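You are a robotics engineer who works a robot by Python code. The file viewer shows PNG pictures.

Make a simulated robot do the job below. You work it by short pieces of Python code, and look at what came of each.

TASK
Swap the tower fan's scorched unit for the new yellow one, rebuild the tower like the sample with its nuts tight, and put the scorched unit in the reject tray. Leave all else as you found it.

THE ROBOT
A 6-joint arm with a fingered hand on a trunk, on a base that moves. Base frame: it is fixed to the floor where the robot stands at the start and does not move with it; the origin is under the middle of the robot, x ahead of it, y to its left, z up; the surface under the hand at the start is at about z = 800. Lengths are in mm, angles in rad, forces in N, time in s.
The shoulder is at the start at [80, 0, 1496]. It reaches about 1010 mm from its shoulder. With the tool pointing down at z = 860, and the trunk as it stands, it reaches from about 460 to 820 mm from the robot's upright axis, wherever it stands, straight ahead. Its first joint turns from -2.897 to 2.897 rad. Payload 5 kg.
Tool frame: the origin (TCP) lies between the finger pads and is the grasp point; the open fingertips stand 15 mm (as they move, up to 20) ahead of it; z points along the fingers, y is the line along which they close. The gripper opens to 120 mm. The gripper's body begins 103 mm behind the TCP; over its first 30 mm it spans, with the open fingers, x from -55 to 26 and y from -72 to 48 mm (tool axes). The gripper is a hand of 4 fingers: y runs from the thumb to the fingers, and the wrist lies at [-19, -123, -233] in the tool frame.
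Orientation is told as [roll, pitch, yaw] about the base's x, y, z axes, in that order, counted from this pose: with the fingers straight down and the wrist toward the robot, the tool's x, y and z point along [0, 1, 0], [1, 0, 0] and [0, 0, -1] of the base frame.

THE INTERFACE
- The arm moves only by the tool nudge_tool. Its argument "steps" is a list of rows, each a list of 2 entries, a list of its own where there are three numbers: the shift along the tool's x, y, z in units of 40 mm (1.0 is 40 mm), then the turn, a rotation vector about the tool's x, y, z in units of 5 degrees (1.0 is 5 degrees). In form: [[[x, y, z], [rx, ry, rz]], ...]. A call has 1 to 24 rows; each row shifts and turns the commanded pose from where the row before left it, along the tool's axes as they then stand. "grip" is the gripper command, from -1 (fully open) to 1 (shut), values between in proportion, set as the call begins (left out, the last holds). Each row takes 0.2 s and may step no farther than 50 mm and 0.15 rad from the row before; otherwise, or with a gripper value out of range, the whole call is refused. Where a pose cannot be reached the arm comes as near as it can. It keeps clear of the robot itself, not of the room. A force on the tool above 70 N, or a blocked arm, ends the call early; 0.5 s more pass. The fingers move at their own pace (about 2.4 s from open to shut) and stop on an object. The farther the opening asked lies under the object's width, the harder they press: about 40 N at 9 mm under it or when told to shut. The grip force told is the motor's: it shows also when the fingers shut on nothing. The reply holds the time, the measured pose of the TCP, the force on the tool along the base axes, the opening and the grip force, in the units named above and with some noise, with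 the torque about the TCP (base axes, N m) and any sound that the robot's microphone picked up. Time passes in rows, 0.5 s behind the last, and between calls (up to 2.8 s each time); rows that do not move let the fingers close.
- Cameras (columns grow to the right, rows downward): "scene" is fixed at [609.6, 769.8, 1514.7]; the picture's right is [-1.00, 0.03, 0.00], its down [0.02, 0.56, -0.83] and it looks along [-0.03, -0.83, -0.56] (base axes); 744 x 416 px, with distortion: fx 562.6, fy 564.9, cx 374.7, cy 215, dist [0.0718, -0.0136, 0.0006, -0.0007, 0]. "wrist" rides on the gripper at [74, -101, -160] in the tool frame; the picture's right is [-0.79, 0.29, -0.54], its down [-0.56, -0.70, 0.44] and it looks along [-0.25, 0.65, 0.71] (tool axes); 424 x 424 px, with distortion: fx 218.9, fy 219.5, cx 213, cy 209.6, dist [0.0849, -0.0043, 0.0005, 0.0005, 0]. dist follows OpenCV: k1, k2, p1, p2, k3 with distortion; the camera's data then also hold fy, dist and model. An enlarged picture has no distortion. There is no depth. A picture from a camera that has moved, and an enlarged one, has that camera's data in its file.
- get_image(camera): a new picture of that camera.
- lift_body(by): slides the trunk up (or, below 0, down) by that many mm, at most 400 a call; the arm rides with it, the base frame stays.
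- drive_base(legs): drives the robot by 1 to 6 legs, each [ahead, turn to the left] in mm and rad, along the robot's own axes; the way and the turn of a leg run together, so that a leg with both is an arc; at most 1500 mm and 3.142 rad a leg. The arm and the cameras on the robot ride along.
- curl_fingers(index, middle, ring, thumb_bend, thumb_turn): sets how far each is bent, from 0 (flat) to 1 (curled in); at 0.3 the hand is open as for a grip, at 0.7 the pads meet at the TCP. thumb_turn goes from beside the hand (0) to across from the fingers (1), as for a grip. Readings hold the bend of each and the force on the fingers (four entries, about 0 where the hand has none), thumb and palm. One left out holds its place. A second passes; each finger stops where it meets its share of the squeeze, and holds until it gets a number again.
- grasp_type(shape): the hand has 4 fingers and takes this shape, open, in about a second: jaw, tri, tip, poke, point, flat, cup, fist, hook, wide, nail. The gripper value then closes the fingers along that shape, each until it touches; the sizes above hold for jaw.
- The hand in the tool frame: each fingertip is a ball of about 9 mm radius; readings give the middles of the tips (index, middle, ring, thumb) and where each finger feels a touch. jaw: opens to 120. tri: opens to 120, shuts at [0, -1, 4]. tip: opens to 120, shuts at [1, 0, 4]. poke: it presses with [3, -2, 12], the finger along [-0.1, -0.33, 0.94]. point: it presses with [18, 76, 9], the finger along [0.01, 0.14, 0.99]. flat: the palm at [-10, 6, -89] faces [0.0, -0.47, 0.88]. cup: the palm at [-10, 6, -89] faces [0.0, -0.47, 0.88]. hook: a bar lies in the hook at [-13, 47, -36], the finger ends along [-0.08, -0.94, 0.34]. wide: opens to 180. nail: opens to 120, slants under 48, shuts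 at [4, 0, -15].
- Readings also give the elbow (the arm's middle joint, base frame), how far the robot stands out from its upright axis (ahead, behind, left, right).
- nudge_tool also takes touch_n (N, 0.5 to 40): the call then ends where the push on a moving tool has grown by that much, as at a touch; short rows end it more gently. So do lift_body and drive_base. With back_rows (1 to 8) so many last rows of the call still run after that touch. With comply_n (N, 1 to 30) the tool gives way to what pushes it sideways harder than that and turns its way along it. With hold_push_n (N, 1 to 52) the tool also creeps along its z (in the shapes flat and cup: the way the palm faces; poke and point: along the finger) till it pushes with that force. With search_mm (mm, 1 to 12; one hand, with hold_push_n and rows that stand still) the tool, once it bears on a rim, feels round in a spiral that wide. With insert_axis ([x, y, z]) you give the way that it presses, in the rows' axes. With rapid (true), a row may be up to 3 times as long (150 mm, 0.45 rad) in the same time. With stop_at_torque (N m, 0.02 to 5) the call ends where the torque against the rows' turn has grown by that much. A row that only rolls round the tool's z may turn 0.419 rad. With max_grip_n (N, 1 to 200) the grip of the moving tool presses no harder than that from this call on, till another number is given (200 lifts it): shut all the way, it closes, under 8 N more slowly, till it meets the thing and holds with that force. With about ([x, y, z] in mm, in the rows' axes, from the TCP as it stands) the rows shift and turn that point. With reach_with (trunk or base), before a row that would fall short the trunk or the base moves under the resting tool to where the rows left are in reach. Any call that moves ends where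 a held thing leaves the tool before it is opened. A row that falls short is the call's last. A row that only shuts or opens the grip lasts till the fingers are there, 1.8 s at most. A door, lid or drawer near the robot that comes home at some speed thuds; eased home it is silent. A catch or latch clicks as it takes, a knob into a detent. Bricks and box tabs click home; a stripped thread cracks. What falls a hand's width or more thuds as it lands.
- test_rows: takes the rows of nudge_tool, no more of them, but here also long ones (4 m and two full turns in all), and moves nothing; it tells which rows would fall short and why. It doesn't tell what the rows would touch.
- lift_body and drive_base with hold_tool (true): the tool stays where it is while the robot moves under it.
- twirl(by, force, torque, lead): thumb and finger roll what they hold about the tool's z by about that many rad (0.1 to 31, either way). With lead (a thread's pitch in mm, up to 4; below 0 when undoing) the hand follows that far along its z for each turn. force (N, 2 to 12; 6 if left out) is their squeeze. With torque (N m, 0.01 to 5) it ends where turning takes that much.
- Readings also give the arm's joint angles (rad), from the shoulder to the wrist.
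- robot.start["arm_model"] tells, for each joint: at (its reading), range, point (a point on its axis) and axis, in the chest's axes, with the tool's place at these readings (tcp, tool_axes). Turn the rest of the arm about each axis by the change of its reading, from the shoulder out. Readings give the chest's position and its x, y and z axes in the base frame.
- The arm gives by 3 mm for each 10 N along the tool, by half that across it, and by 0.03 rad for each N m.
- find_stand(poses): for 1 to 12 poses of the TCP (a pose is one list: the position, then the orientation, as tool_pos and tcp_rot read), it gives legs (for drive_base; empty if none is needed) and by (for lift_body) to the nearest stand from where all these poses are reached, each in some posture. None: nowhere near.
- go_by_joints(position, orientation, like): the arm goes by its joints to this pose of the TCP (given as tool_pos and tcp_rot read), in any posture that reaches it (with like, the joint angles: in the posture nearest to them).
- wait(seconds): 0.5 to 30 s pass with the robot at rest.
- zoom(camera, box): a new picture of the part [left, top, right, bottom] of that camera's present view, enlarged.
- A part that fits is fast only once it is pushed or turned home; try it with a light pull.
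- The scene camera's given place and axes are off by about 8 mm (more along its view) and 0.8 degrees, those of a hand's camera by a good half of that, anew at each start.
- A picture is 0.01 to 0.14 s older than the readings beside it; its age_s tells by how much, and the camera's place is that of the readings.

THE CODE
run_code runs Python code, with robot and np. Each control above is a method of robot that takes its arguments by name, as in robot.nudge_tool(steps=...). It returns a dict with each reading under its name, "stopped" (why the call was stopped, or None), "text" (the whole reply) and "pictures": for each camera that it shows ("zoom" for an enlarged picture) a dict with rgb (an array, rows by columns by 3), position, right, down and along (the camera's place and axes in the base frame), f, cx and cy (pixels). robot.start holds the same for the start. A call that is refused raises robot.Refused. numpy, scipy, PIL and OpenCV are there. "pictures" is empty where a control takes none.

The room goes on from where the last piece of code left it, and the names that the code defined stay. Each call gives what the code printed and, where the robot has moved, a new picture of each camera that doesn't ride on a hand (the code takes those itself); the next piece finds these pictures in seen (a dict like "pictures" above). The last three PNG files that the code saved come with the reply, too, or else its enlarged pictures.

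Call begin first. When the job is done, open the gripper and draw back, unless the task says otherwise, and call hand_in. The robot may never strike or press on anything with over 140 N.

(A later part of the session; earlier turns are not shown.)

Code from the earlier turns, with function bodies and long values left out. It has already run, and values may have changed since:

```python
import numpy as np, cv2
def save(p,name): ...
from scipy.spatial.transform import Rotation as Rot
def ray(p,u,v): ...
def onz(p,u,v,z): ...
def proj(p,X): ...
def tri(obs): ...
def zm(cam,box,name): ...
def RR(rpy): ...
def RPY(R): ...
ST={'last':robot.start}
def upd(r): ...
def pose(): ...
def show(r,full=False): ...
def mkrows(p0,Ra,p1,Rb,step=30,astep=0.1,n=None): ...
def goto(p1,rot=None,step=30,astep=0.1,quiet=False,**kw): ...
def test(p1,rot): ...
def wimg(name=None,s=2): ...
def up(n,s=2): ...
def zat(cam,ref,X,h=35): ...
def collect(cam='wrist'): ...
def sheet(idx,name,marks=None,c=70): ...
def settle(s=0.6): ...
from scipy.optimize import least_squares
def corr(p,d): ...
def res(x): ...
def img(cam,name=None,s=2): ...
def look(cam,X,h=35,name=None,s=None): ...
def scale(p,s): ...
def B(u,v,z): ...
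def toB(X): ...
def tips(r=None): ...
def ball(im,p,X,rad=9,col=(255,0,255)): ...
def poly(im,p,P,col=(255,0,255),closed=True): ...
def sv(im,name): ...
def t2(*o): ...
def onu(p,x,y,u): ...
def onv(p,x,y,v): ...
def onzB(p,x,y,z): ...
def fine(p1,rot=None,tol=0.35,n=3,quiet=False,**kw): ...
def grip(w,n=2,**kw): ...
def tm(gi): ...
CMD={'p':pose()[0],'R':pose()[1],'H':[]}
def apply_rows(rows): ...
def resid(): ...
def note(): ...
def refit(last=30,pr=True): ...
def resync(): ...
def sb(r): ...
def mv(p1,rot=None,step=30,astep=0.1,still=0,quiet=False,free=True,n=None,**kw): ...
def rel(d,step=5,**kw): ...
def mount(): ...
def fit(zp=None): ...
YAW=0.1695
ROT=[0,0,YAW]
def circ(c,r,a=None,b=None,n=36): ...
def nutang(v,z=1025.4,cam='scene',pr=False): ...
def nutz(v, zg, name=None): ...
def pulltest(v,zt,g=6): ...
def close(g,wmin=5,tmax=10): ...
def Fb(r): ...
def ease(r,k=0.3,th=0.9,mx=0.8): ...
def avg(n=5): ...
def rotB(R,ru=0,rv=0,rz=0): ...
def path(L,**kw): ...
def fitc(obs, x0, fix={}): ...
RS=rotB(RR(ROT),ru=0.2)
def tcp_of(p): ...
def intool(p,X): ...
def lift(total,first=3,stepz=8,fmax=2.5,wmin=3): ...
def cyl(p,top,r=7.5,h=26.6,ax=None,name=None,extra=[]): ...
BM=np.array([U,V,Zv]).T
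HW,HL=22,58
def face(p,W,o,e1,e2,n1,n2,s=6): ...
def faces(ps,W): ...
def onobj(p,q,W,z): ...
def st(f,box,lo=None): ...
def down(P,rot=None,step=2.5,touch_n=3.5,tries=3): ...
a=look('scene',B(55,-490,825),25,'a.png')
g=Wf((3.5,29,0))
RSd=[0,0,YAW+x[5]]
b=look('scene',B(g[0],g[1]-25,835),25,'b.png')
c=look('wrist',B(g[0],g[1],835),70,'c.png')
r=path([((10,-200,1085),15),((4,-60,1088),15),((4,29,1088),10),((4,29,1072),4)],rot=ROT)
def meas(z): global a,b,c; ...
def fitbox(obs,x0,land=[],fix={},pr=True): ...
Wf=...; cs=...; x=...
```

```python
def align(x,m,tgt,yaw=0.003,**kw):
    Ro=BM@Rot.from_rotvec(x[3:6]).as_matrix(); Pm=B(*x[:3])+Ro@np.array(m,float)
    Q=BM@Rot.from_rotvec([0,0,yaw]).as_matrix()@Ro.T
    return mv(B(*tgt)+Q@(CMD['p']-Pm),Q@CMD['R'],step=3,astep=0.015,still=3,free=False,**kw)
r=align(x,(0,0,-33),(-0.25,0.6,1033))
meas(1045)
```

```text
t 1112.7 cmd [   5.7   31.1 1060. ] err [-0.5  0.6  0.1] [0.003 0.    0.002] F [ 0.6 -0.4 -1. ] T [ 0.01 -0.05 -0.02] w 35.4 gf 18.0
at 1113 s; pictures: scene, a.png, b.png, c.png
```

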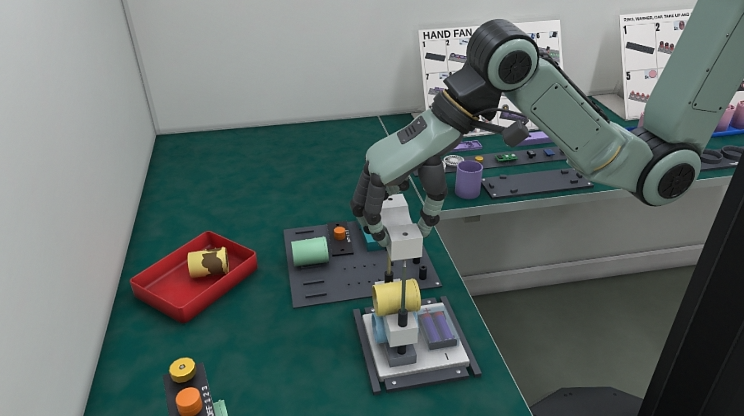

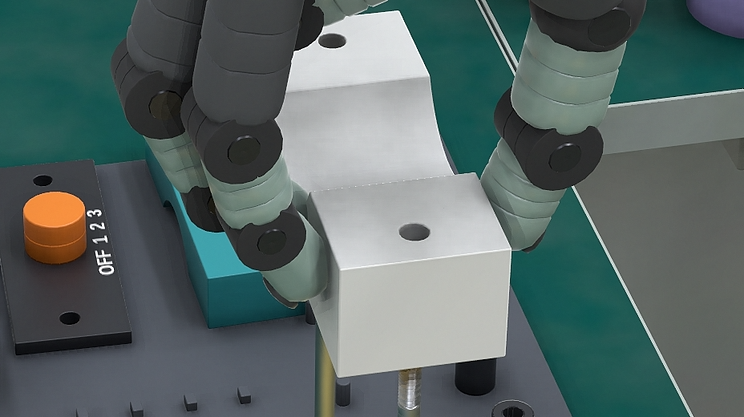

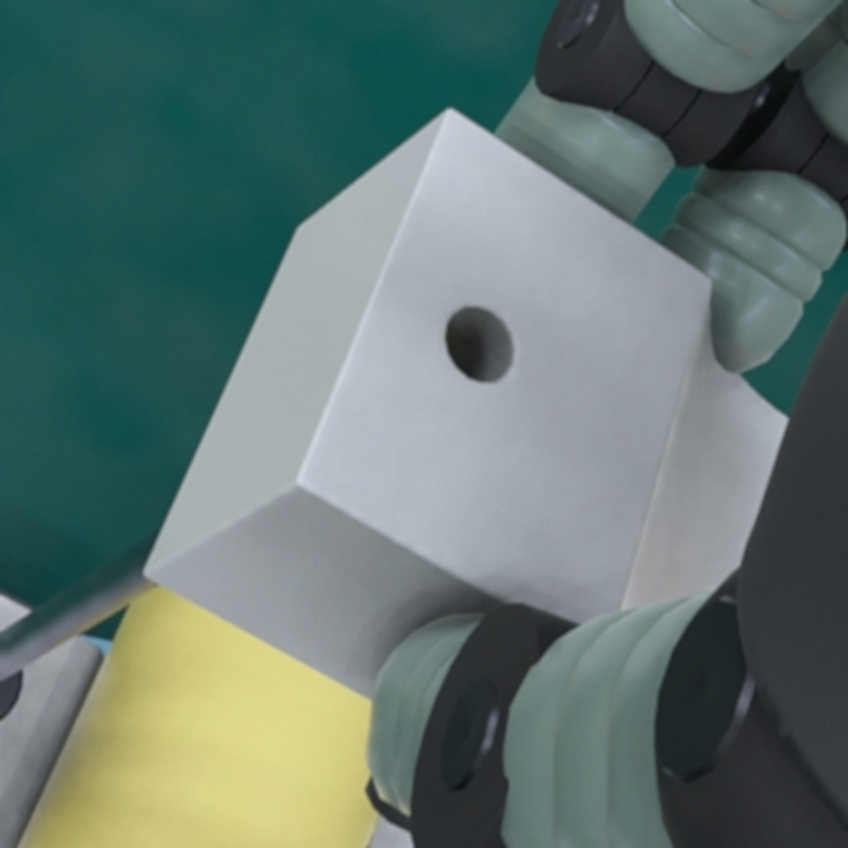

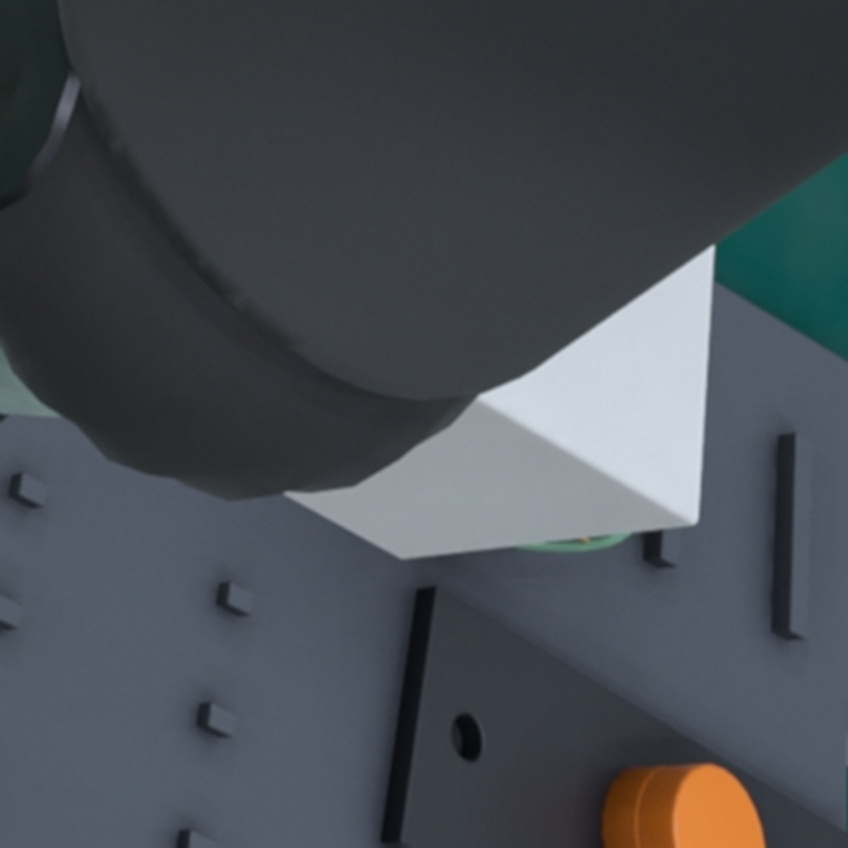

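```python
x,Wf,cs=fitbox([(a,(0,46,0),(415,232)),(a,(0,-46,0),(332,41)),(a,(-HW,HL,0),(511,248)),(a,(HW,HL,0),(338,269)),(a,(-HW,HL,-33),(506,356)),(a,(HW,HL,-33),(337,376)),(a,(-HW,-HL,0),(400,10)),
 (b,(0,46,0),(480,344)),(b,(-HW,HL,0),(297,483)),(b,(HW,HL,0),(449,107)),(b,(-HW,HL,-33),(143,574)),(b,(HW,HL,-33),(297,229)),(c,(-HW,-HL,0),(699,523)),(c,(-HW,-HL,-33),(403,559))],[0,0,1066])
print('bottom holes',Wf((0,46,-33)).round(1),Wf((0,-46,-33)).round(1))
print('rodL scene',onv(cs[0],410,395,46.6),'rodR scene',onv(cs[0],325,380,-45.4))
print('rodL wrist',onu(cs[1],120,578,-0.5),onu(cs[1],20,642,-0.5))
```

```text
pose [  -0.12    1.38 1067.1 ] [ 0.0058  0.0029 -0.0039] sd [0.26 0.65 0.49] [0.002  0.0031 0.0015]
 res [-1, 0, 0, 0, 1, 0, 1, 1, 0, -2, 0, 0, -1, 0, 0, 0, 0, 0, 0, 0, 0, 1, 1, -2, -2, 0, 2, 1]
bottom holes [  -0.    47.6 1034.4] [  -0.4  -44.4 1033.8]
rodL scene [  -0.7   46.6 1014.4] rodR scene [ -0.1 -45.4 947.8]
rodL wrist [ -0.5  47.  978.7] [ -0.5  46.9 943.1]
at 1113 s; pictures: none, as the robot has not moved
```

```python
r=align(x,(0,0,-33),(-0.35,0.9,1032),yaw=0.004)
def feed(z1,dzmax=4,step=1.2,touch_n=2.5,fz=0.7):
    r=ST['last']
    while CMD['p'][2]>z1+0.05:
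        d=ease(r); dz=max(-dzmax,z1-CMD['p'][2])
        r=rel([d[0],d[1],dz],step=step,still=2,free=False,touch_n=touch_n)
        if r['stopped'] or Fb(r)[2]>fz: print('HALT'); break
    return r
r=feed(1018)
a=look('scene',B(0,5,CMD['p'][2]-10),38,'a.png'); b=look('wrist',CMD['p']-[0,0,10],80,'b.png')
```

```text
t 1113.6 cmd [   5.3   30.7 1057.7] err [0.5 1.1 0.8] [-0.     0.004  0.004] F [ 0.2  0.2 -0.3] T [ 0.    0.02 -0.01] w 35.4 gf 18.0 
t 1115.0 cmd [   5.3   30.7 1053.7] err [ 0.1  0.7 -1.1] [-0.     0.004  0.004] F [ 0.2  0.2 -0.2] T [ 0.02 -0.   -0.04] w 35.4 gf 17.4 
t 1116.4 cmd [   5.3   30.7 1049.7] err [-0.1 -1.  -0.8] [-0.     0.004  0.004] F [-0.3  0.1 -0.4] T [0.02 0.01 0.01] w 35.4 gf 18.1 
t 1117.8 cmd [   5.3   30.7 1045.7] err [-0.2  0.5  0.9] [-0.     0.004  0.004] F [-0.3  0.2 -0.4] T [ 0.01 -0.   -0.01] w 35.4 gf 18.3 
t 1119.2 cmd [   5.3   30.7 1041.7] err [-0.   1.4  0.3] [-0.     0.004  0.004] F [-0.2  0.1 -0.3] T [ 0.04 -0.02  0.01] w 35.4 gf 18.1 
t 1120.6 cmd [   5.3   30.7 1037.7] err [ 1.  -0.2  0.9] [-0.     0.004  0.004] F [0.2 0.2 0.9] T [0.05 0.01 0.03] w 35.5 gf 18.1 
HALT
at 1121 s; pictures: scene, a.png, b.png
```

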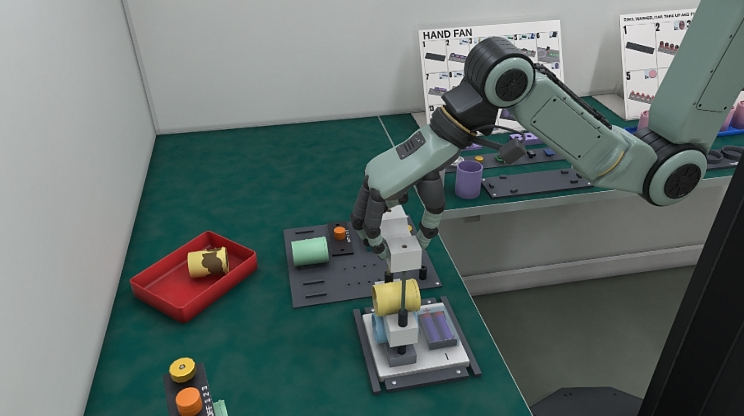

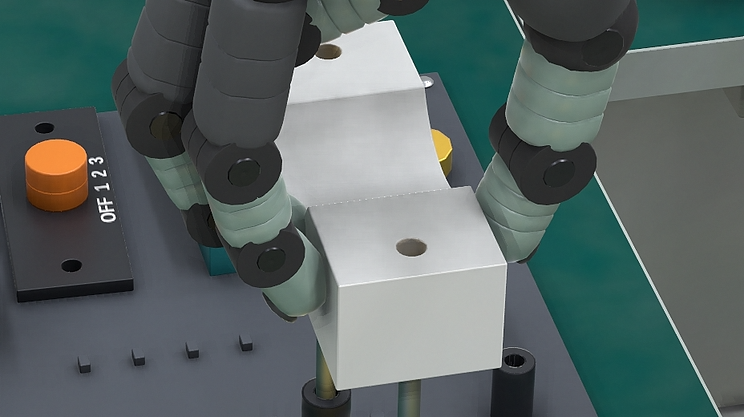

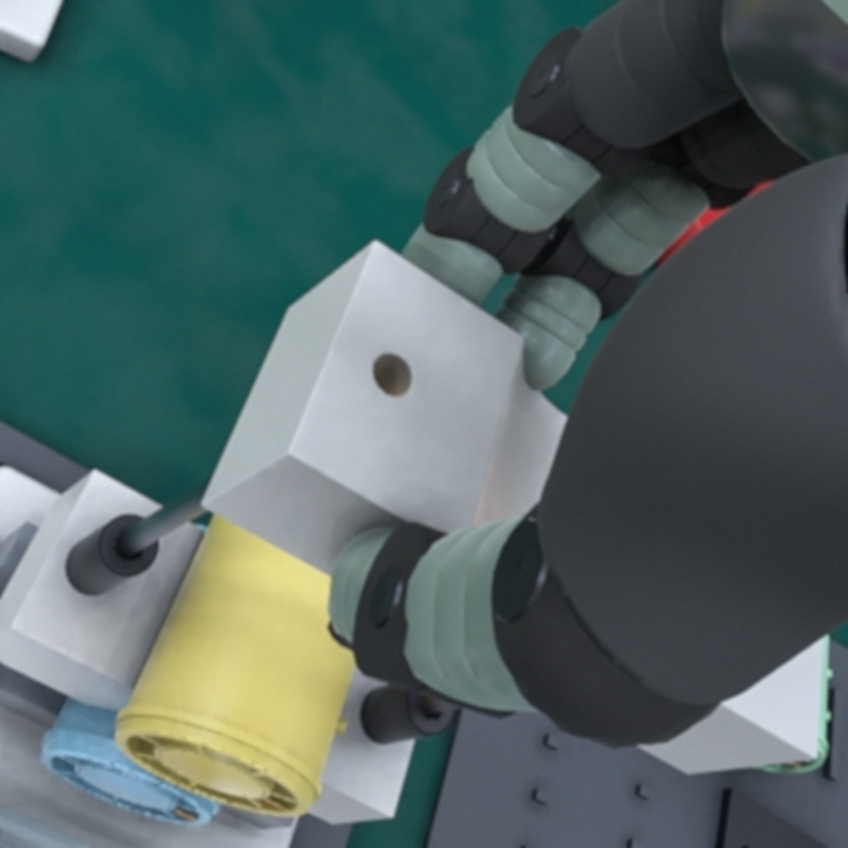

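```python
print(avg(3))
x,Wf,cs=fitbox([(a,(0,46,0),(412,247)),(a,(0,-46,0),(328,52)),(a,(-HW,HL,0),(506,263)),(a,(HW,HL,0),(337,285)),(a,(-HW,HL,-33),(501,368)),(a,(HW,HL,-33),(336,390)),(a,(-HW,-HL,0),(394,20)),
 (b,(0,46,0),(392,374)),(b,(-HW,HL,0),(289,454)),(b,(HW,HL,0),(375,239)),(b,(-HW,HL,-33),(201,504)),(b,(HW,HL,-33),(288,309)),(b,(-HW,-HL,0),(818,764)),(b,(-HW,-HL,-33),(688,774))],[0,0,1045])
print('mid holes',Wf((0,46,-16)).round(1),Wf((0,-46,-16)).round(1))
print('rodL scene',onv(cs[0],409.5,402,46.6),'rodR scene',onv(cs[0],325,385,-45.4))
print('rodL wrist',onu(cs[1],190,509,-0.5),onu(cs[1],140,535,-0.5),'rodR',onu(cs[1],432,711,-0.1))
```

```text
(array([-0.09, -0.  ,  0.64]), array([ 0.025, -0.011, -0.06 ]))
pose [   1.      2.22 1046.76] [ 0.0016 -0.0007  0.0038] sd [0.27 0.68 0.54] [0.0024 0.0042 0.0018]
 res [-1, 0, 0, 0, 1, 1, 0, 1, 1, -2, -1, -1, 0, 0, 0, 0, -1, 0, 0, 0, 0, 1, 1, -2, -1, -1, 1, 1]
mid holes [   0.8   48.2 1030.8] [   1.2  -43.8 1030.7]
rodL scene [ -0.8  46.6 994.2] rodR scene [  0.1 -45.4 925.7]
rodL wrist [ -0.5  47.  959.7] [ -0.5  48.  932.2] rodR [ -0.1 -47.5 920. ]
at 1123 s; pictures: scene
```

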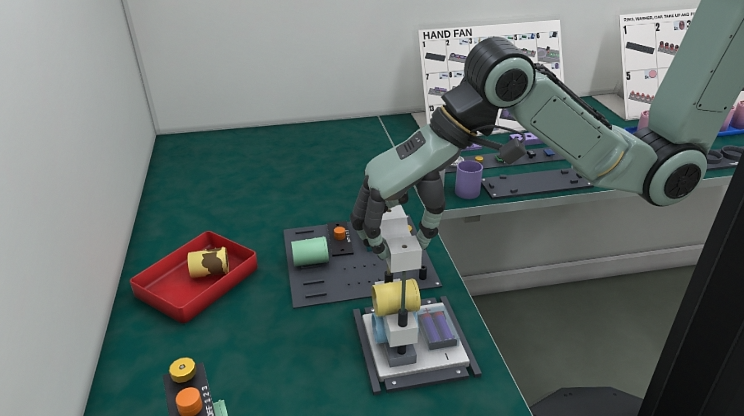

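```python
r=rel([0,0,1.5],still=1,free=False)
r=rel([-1.3,-0.8,0],still=3,free=False)
r=feed(1015)
if CMD['p'][2]<1015.1: r=feed(960,dzmax=8,step=2,touch_n=3,fz=1.0)
a=look('scene',B(0,5,CMD['p'][2]-10),38,'a.png'); b=look('wrist',CMD['p']-[0,0,10],80,'b.png')
```

```text
t 1124.4 cmd [   5.3   30.7 1039.2] err [ 0.1 -1.5  0.1] [-0.     0.004  0.004] F [-0.2  0.6 -0.9] T [-0.02 -0.03 -0.05] w 35.8 gf 18.4 
t 1125.3 cmd [   4.    29.9 1039.2] err [-0.8 -1.2 -0.2] [0.001 0.004 0.004] F [ 0.1  0.3 -0.4] T [-0.01 -0.02  0.02] w 35.9 gf 18.4 
t 1126.7 cmd [   4.    29.9 1035.2] err [ 0.1  0.2 -1.1] [-0.     0.004  0.004] F [-0.1 -0.2 -0.6] T [ 0.01 -0.01  0.02] w 35.9 gf 18.3 
t 1128.1 cmd [   4.    29.9 1031.2] err [0.6 0.4 0.5] [-0.     0.004  0.004] F [ 0.  -0.  -0.9] T [ 0.01 -0.    0.01] w 35.9 gf 18.3 
t 1129.5 cmd [   4.    29.9 1027.2] err [ 0.6 -0.4  1.1] [-0.     0.004  0.004] F [ 0.2  0.1 -0.1] T [0. 0. 0.] w 35.9 gf 18.4 
t 1130.9 cmd [   4.    29.9 1023.2] err [ 0.2 -0.9  1.2] [-0.     0.004  0.004] F [ 0.2 -0.  -0.4] T [ 0.02  0.01 -0.01] w 35.9 gf 17.9 
t 1132.3 cmd [   4.    29.9 1019.2] err [-0.4  0.3  0.8] [-0.     0.004  0.004] F [-0.3  0.1 -0.8] T [-0.02  0.   -0.03] w 35.9 gf 17.9 
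t 1133.8 cmd [   4.    29.9 1015.2] err [ 0.7 -1.  -0.5] [-0.     0.004  0.004] F [ 0.2  0.  -1. ] T [-0.02 -0.05  0.  ] w 35.9 gf 18.3 
t 1134.6 cmd [   4.    29.9 1015. ] err [ 0.7 -1.  -0.2] [-0.     0.004  0.004] F [ 0.1  0.  -0.4] T [ 0.01 -0.04  0.02] w 35.9 gf 18.3 
t 1136.0 cmd [   4.    29.9 1007. ] err [ 1.1  0.4 -0.6] [-0.     0.004  0.004] F [ 0.2  0.1 -0.6] T [ 0.03 -0.01  0.04] w 35.9 gf 17.9 
t 1137.4 cmd [  4.   29.9 999. ] err [-0.7  0.2  1.1] [-0.     0.004  0.004] F [-0.3 -0.2 -0.7] T [ 0.01  0.02 -0.07] w 35.2 gf 18.4 
t 1138.8 cmd [  4.   29.9 991. ] err [ 0.3 -0.9  0.2] [-0.     0.004  0.004] F [ 0.2  1.  -0.3] T [-0.02  0.    0.03] w 35.0 gf 18.1 
t 1140.4 cmd [  4.   30.2 983. ] err [-0.8  0.  -0.3] [-0.     0.004  0.004] F [-0.6 -0.3 -0.6] T [ 0.04 -0.01  0.  ] w 35.0 gf 17.9 
t 1141.8 cmd [  4.   30.2 975. ] err [-0.7 -0.  -0.7] [-0.     0.004  0.004] F [ 0.3  0.7 -0.3] T [0.01 0.03 0.05] w 35.5 gf 17.7 
t 1143.3 cmd [  4.   30.2 967. ] err [ 1.  -0.7  0.5] [-0.     0.004  0.004] F [-0.1 -0.  -0.4] T [ 0.01 -0.    0.02] w 35.5 gf 18.3 
t 1145.1 cmd [  4.   30.2 960. ] err [ 1.1 -0.2  0. ] [-0.     0.004  0.004] F [ 0.   0.9 -0.5] T [ 0.04 -0.02 -0.02] w 35.5 gf 17.9
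at 1146 s; pictures: scene, a.png, b.png
```

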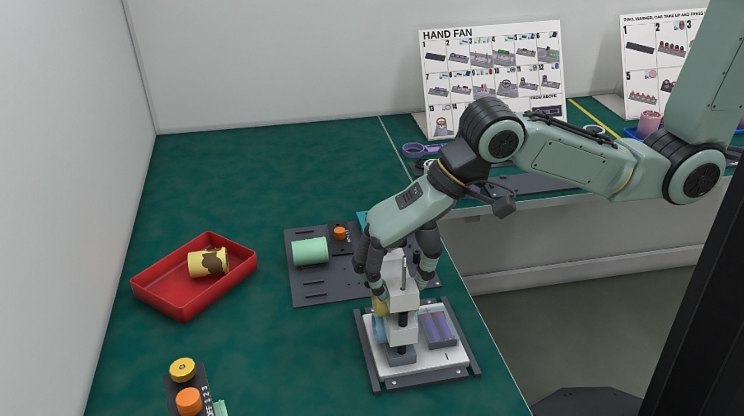

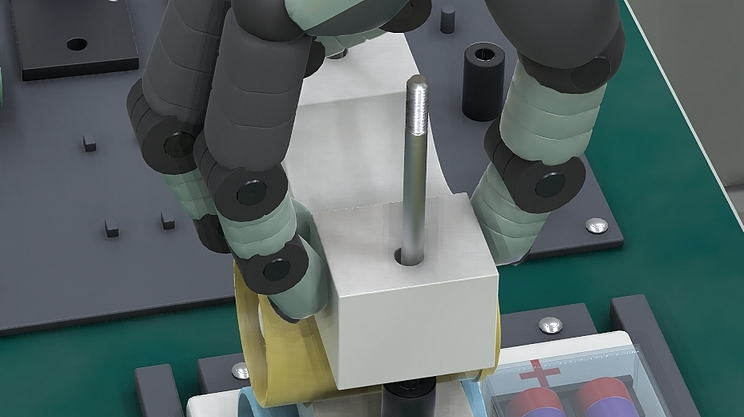

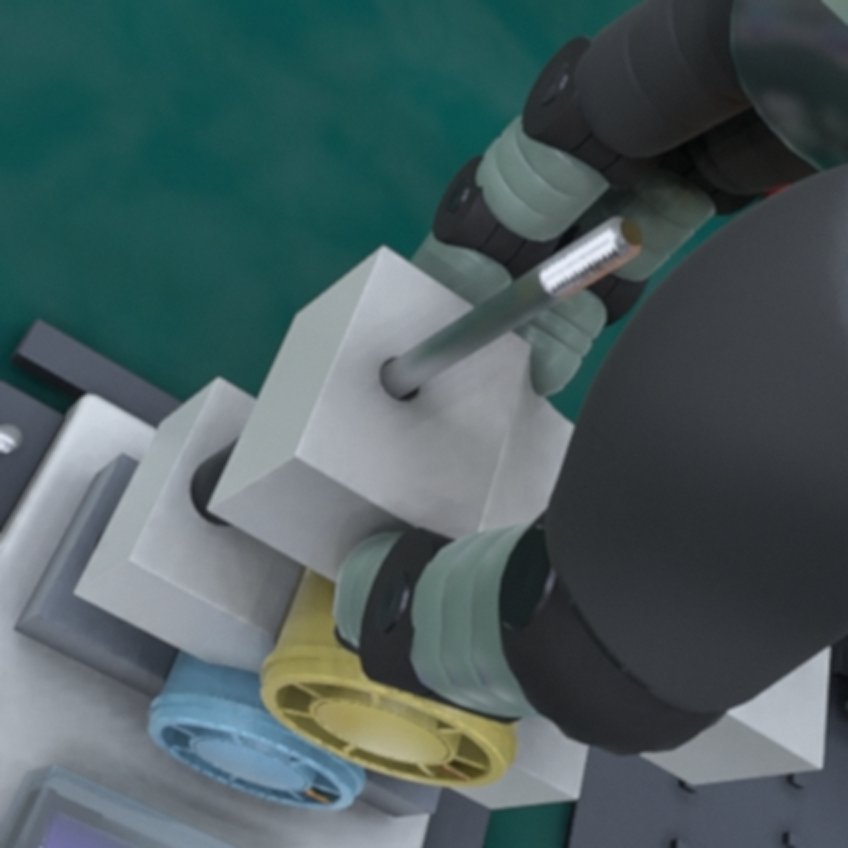

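```python
r=rel([-0.6,0,-7],step=1.5,still=1,touch_n=2.5,free=False)
if not r['stopped']: r=rel([0,0,-9],step=0.6,touch_n=2.5,free=False)
r=settle(); sb(r); print(r['finger forces'],r.get('touch'))
a=look('scene',B(0,10,935),30,'a.png'); b=look('wrist',B(0,20,930),70,'b.png')
```

```text
t 1149.9 cmd [  3.4  30.2 953. ] err [ 0.7 -0.   1.5] [-0.     0.004  0.004] F [0.4 2.  1. ] T [ 0.02 -0.03 -0.01] w 35.1 gf 18.0 
t 1152.4 cmd [  3.4  30.2 949.8] err [-0.2 -0.6  0. ] [-0.     0.004  0.004] F [ 1.  -0.5  1.4] T [-0.02 -0.04  0.  ] w 35.1 gf 18.2 STOP stopped in row 9: the force on the tool changed by as much as was asked; the commanded pose now lies on the row's line, as far along as the tool got
t 1153.0 cmd [  3.4  30.2 949.8] err [-0.  -0.5  0. ] [-0.     0.004  0.004] F [-0.1 -0.   0.7] T [ 0.01 -0.01  0.01] w 35.1 gf 17.8 
[9.5, 8.4, 0.0, 0.0, 17.9, 0.1] [[11.7, 18.8, 5.5], [-11.5, 20.6, 5.1], None, [0.0, -24.7, 3.4]]
at 1153 s; pictures: scene, a.png, b.png
```

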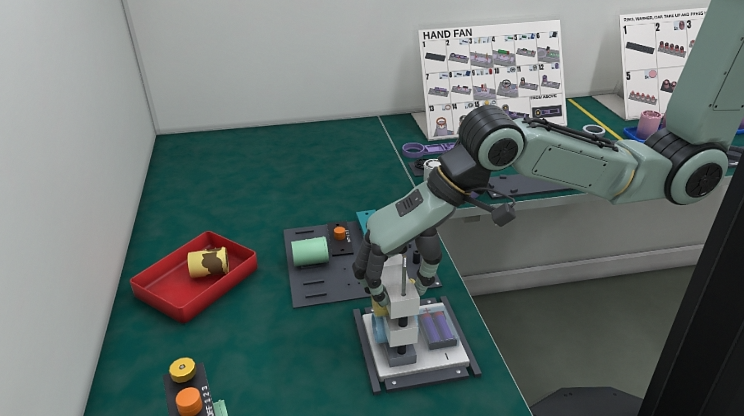

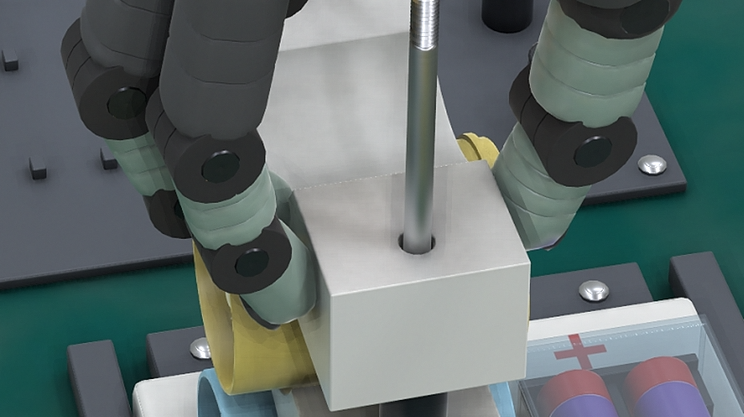

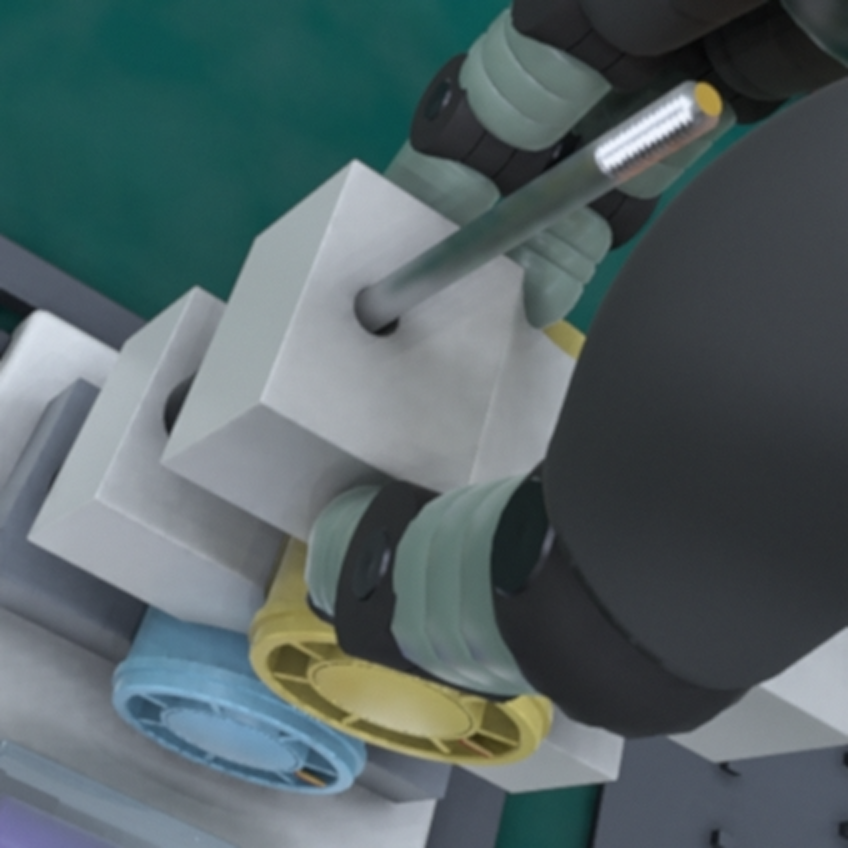

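```python
import inspect
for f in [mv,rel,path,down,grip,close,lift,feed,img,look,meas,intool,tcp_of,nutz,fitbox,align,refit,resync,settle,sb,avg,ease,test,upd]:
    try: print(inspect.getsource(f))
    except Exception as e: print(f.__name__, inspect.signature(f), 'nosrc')
sb()
```

```text
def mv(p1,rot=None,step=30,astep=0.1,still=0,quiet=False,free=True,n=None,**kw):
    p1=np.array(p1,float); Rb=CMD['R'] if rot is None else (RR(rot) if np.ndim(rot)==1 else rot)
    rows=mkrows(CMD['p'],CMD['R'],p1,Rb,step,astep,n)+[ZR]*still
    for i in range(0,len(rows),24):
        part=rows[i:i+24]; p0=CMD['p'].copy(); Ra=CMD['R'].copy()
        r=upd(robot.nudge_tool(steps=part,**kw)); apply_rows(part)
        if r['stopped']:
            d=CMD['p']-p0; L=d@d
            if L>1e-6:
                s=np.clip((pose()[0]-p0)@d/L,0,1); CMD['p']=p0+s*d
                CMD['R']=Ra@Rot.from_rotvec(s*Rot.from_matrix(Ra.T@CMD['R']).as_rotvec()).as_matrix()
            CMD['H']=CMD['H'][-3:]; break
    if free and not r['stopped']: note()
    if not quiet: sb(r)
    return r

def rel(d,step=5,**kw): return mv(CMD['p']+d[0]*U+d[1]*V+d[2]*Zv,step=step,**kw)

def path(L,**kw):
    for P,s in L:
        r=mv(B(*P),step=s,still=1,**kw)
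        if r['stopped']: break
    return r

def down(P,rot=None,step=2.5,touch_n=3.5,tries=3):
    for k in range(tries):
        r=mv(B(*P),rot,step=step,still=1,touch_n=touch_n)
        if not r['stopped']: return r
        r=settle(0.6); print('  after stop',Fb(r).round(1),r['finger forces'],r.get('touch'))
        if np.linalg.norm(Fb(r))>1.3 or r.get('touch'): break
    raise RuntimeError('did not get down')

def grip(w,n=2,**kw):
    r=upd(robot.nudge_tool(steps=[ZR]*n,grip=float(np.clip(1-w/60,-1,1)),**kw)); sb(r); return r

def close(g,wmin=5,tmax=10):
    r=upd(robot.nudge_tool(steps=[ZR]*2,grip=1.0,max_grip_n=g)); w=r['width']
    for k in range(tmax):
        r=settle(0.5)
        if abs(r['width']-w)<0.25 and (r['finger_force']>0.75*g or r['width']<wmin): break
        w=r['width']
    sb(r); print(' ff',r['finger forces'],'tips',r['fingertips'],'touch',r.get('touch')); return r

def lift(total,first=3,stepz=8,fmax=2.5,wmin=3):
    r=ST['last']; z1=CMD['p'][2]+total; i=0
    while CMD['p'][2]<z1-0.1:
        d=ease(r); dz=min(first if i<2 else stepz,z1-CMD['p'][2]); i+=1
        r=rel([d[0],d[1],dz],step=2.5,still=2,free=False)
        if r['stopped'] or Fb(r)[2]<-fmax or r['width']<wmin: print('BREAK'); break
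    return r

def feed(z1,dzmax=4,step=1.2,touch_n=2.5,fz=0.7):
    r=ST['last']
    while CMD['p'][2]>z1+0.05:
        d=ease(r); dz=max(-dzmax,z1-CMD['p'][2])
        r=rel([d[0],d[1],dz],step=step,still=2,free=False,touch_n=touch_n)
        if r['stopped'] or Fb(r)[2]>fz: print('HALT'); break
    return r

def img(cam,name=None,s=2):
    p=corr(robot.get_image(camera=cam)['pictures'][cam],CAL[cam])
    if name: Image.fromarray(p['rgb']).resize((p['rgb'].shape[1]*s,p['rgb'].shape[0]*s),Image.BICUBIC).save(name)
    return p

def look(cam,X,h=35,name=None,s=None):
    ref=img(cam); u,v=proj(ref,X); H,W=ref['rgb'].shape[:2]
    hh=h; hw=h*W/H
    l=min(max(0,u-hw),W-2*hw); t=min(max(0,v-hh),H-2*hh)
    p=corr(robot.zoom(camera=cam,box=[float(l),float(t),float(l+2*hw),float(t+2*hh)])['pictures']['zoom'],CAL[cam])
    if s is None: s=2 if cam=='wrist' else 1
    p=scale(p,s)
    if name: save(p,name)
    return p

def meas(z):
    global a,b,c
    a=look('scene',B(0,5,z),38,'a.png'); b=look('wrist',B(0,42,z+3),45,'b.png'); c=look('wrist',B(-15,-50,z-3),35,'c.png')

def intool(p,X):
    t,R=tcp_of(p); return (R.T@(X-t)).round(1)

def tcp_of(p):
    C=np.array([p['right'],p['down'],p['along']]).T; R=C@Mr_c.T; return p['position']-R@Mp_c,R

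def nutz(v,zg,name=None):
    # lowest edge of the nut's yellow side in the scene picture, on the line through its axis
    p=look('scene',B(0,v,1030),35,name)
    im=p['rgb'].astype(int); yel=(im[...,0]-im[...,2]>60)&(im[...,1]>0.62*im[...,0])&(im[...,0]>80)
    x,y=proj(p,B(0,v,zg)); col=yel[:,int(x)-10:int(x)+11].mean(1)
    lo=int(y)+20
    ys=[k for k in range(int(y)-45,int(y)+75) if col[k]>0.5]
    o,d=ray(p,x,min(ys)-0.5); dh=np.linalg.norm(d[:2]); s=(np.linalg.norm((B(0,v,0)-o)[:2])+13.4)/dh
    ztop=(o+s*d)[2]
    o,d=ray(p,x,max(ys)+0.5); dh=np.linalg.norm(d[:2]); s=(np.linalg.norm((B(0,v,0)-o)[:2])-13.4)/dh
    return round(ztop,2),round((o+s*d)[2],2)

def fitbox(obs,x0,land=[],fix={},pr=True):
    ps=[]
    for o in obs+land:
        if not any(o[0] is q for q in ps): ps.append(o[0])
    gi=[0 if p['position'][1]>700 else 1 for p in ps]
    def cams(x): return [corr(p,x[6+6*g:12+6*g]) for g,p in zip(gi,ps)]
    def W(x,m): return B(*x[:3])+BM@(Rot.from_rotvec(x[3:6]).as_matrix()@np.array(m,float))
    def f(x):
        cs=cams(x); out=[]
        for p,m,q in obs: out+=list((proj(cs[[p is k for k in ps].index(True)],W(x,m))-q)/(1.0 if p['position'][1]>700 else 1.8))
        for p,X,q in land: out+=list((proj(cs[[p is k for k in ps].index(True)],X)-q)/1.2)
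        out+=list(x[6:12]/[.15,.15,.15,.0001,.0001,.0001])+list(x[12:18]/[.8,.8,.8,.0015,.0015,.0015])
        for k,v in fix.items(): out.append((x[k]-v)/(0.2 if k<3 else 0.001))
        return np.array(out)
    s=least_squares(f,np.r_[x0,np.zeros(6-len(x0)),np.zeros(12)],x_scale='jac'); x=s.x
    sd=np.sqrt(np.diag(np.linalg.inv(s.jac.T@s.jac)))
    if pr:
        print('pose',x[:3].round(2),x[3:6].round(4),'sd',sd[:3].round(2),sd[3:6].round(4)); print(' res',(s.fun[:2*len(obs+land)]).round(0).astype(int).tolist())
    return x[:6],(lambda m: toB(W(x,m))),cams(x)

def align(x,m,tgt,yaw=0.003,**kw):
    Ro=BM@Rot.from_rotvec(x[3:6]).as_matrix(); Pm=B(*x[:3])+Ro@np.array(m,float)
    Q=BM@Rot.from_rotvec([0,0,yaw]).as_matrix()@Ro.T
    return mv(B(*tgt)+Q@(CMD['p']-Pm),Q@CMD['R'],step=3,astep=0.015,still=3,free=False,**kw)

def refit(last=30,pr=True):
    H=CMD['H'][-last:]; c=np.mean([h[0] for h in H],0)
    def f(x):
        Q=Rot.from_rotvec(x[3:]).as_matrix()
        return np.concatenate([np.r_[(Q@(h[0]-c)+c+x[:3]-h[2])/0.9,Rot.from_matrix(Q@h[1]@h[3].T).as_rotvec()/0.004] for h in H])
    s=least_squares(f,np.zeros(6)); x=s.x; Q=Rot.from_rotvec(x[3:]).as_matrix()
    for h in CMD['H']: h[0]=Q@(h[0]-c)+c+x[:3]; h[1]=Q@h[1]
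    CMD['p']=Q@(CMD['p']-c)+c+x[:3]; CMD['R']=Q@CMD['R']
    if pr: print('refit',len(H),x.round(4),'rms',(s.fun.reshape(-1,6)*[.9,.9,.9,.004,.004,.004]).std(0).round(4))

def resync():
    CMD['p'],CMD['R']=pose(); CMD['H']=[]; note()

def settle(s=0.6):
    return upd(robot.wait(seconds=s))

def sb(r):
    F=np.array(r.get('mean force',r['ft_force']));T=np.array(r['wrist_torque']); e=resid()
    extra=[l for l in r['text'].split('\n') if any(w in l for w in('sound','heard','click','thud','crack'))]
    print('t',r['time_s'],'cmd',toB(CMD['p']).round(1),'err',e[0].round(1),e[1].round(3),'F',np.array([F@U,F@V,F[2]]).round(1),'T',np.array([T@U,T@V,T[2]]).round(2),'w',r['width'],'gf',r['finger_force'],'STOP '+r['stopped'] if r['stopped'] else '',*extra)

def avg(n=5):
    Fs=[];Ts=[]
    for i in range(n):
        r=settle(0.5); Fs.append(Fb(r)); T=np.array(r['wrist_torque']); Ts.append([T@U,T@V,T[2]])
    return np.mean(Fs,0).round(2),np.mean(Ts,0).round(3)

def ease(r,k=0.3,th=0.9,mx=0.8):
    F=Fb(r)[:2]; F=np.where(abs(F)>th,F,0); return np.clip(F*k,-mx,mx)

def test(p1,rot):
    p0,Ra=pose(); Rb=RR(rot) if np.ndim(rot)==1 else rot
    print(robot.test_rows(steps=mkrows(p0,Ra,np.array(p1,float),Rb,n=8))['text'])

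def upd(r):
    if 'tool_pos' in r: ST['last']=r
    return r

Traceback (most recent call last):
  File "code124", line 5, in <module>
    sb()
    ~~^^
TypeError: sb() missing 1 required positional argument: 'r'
at 1153 s; pictures: none, as the robot has not moved
```

```python
r=settle(0.5); sb(r)
a=look('scene',B(0,5,945),55,'a.png'); b=img('wrist','b.png'); c=img('scene','c.png')
print(Rot.from_matrix(RR(ROT).T@CMD['R']).as_rotvec())
```

```text
t 1153.7 cmd [  3.4  30.2 949.8] err [-0.  -0.5  0. ] [-0.     0.004  0.004] F [-0.3  0.2  0.6] T [0.01 0.03 0.  ] w 35.5 gf 17.8 
[-0.01088209 -0.01142232  0.02316337]
at 1154 s; pictures: scene, a.png, b.png, c.png
```

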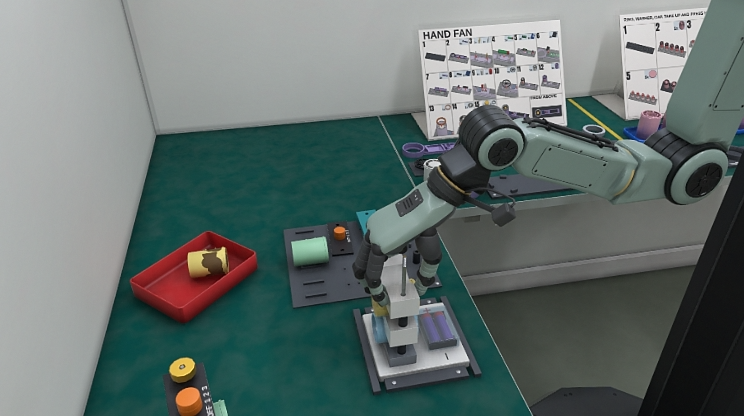

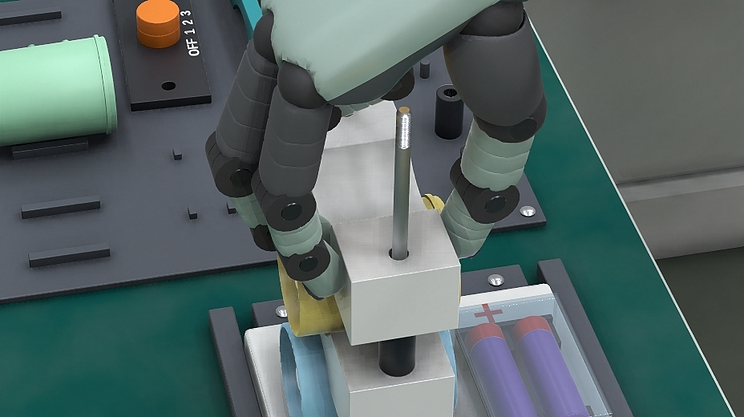

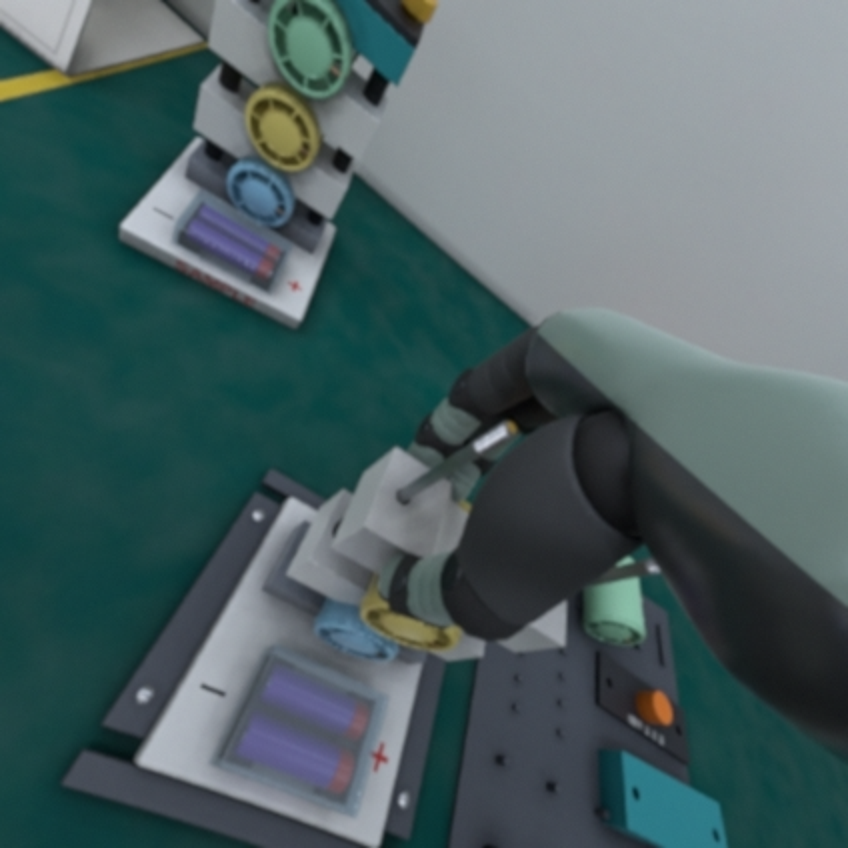

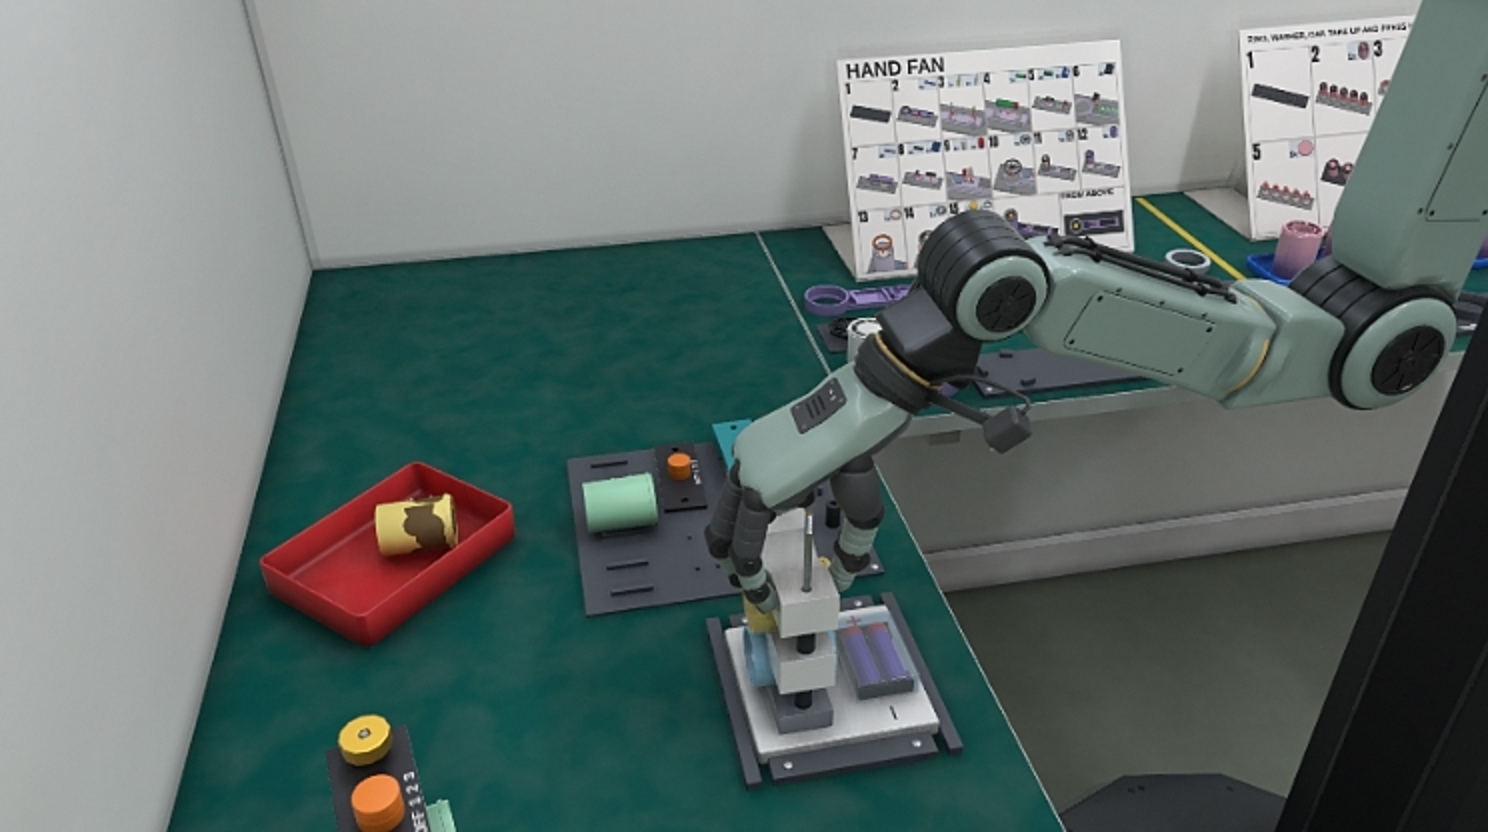

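```python
r=grip(62,n=4); r=settle(0.6); sb(r); print(r['fingertips'],r.get('touch'))
r=rel([0,0,20],step=4,still=1,touch_n=4)
if not r['stopped']:
    r=mv(B(3.4,30.2,1090),step=12,still=1,touch_n=5)
a=look('scene',B(0,5,945),55,'a.png'); b=look('wrist',B(0,0,950),60,'b.png')
```

```text
t 1155.6 cmd [  3.4  30.2 949.8] err [-0.  -0.5 -0.2] [-0.     0.004  0.004] F [ 0.  -0.2  0.2] T [-0.    0.04 -0.03] w 62.8 gf 0.0 
t 1156.2 cmd [  3.4  30.2 949.8] err [-0.  -0.5 -0.2] [-0.     0.004  0.004] F [-0.4 -0.4 -0.1] T [-0.05 -0.    0.01] w 62.8 gf 0.0 
[[11.2, 40.0, 5.4], [-10.9, 39.9, 4.2], [-32.6, -8.8, -64.9], [-0.2, -42.6, 4.2]] None
t 1157.8 cmd [  3.4  30.2 969.8] err [ 0.1 -0.   1. ] [-0.     0.004  0.004] F [ 0.5 -0.6 -0.3] T [0.03 0.   0.02] w 62.8 gf 0.1 
t 1163.0 cmd [   3.4   30.2 1090. ] err [ 0.6 -1.5 -0. ] [-0.     0.004  0.004] F [ 0.4 -0.1  0.7] T [0.   0.   0.02] w 62.8 gf 0.1
at 1163 s; pictures: scene, a.png, b.png
```

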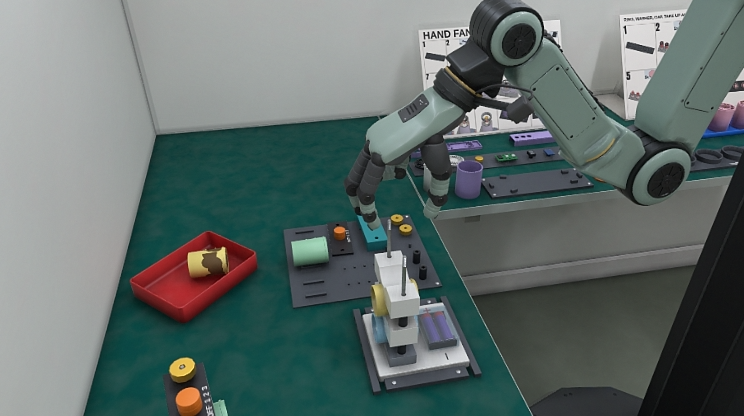

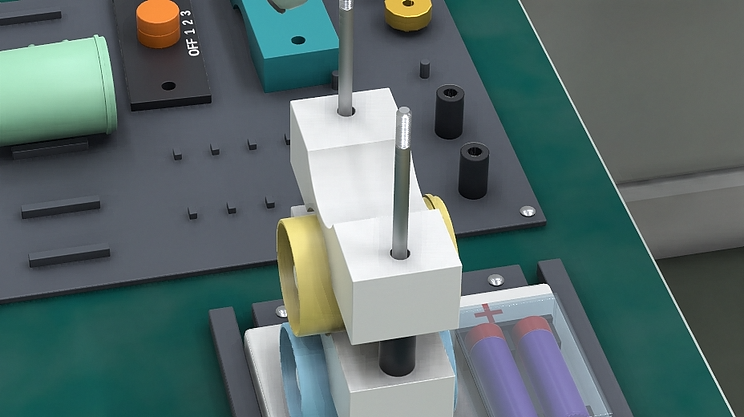

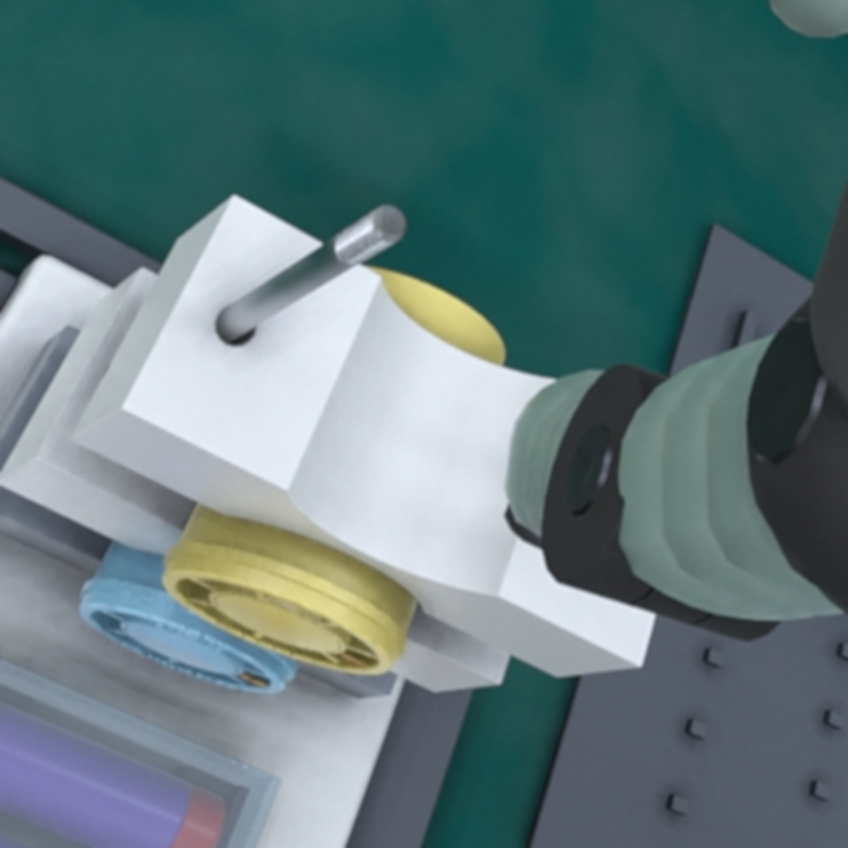

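```python
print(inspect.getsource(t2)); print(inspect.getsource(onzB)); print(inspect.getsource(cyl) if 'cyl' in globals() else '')
print(t2(a,(353,282),b,(235,195)) if False else '')
```

```text
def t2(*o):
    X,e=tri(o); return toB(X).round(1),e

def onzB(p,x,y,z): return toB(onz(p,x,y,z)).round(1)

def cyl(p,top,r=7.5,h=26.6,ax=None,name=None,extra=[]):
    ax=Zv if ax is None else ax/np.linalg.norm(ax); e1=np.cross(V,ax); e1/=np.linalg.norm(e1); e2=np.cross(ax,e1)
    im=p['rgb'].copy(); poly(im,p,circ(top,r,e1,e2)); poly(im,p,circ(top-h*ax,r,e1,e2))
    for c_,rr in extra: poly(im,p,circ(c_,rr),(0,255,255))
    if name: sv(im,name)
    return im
at 1163 s; pictures: none, as the robot has not moved
```

```python
for nm,pa,pb in [('+u+v',(353,282),(235,195)),('-u+v',(461,266),(124,408)),('-u-v',(391,88),(641,666)),('holeL',(400,254),(236,328)),('tipL',(403.5,110),(388,222))]:
    print(nm,t2((a,*pa),(b,*pb)))
print(onzB(a,346.5,112,955),onzB(a,290,101,955))
print(onzB(a,450,93,831.5),onzB(a,475,152,831.5))
```

```text
+u+v (array([ 21. ,  57.6, 956.5]), [array([-1. , -0.7]), array([-2.3,  1.1])])
-u+v (array([-22.4,  57. , 955.9]), [array([-0.8, -0.4]), array([-2. ,  1.1])])
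-u-v (array([-22.7, -57.3, 957.7]), [array([-1.2, -1. ]), array([-3.1,  1.7])])
holeL (array([ -1. ,  45.3, 955.8]), [array([-0.7, -0.4]), array([-1.6,  0.8])])
tipL (array([  -0.2,   46.8, 1028.3]), [array([0.1, 0.1]), array([ 0.4, -0.2])])
[ -1.2 -47.4 955. ] [ 20.9 -59.9 955. ]
[ -95.4 -205.2  831.5] [ -94.8 -155.1  831.5]
at 1163 s; pictures: none, as the robot has not moved
```

```python
import linecache
keys=[k for k in linecache.cache if k.startswith('code')]
upd(robot.grasp_type(shape='tip')); grip(32,n=4)
r=path([((-40,-110,1085),35),((-85,-160,920),35),((-92,-160,890),30),((-96,-154,880),20),((-93,-157,868),10)],rot=RS)
refit(5)
r=mv(B(-93.8,-157,850),RS,step=5,still=2,touch_n=3)
a=look('scene',B(-95,-155,835),25,'a.png'); b=look('wrist',B(-95,-155,835),60,'b.png')
```

```text
t 1166.5 cmd [   3.4   30.2 1090. ] err [ 0.5 -1.5 -0.2] [-0.     0.004  0.004] F [ 0.  0. -0.] T [ 0.02 -0.01 -0.01] w 29.5 gf 0.1 
t 1168.1 cmd [ -40. -110. 1085.] err [ 1.3  0.  -0.1] [-0.003 -0.002  0.   ] F [0.1 1.1 0.6] T [ 0.01 -0.    0.03] w 29.5 gf 0.1 
t 1169.8 cmd [ -85. -160.  920.] err [ 0.2 -1.3  1.9] [-0.003 -0.001 -0.001] F [ 0.5 -1.5 -0.3] T [ 0.04 -0.02 -0.01] w 29.5 gf 0.0 
t 1170.8 cmd [ -92. -160.  890.] err [-0.7 -2.3  1.5] [-0.003 -0.001  0.   ] F [ 0.   0.1 -0.7] T [ 0.04  0.01 -0.03] w 29.5 gf 0.1 
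t 1171.4 cmd [ -96. -154.  880.] err [-1.5 -1.1  1.5] [-0.003 -0.001  0.   ] F [0.7 0.7 0.7] T [-0.01 -0.03  0.02] w 29.5 gf 0.0 
t 1172.1 cmd [ -93. -157.  868.] err [ 0.9 -1.2  0.2] [-0.    -0.003 -0.002] F [-0.3 -0.8 -0.4] T [-0.04 -0.02  0.  ] w 29.5 gf 0.0 
refit 5 [ 0.2367 -1.1558  1.     -0.0033 -0.0004 -0.0004] rms [0.9453 0.6655 0.7496 0.001  0.0011 0.001 ]
t 1173.5 cmd [ -93.8 -157.   850. ] err [ 2.  -0.7 -0.4] [-0.004 -0.003  0.   ] F [0.1 0.2 0.1] T [-0.02  0.01 -0.02] w 29.5 gf 0.0
at 1174 s; pictures: scene, a.png, b.png
```

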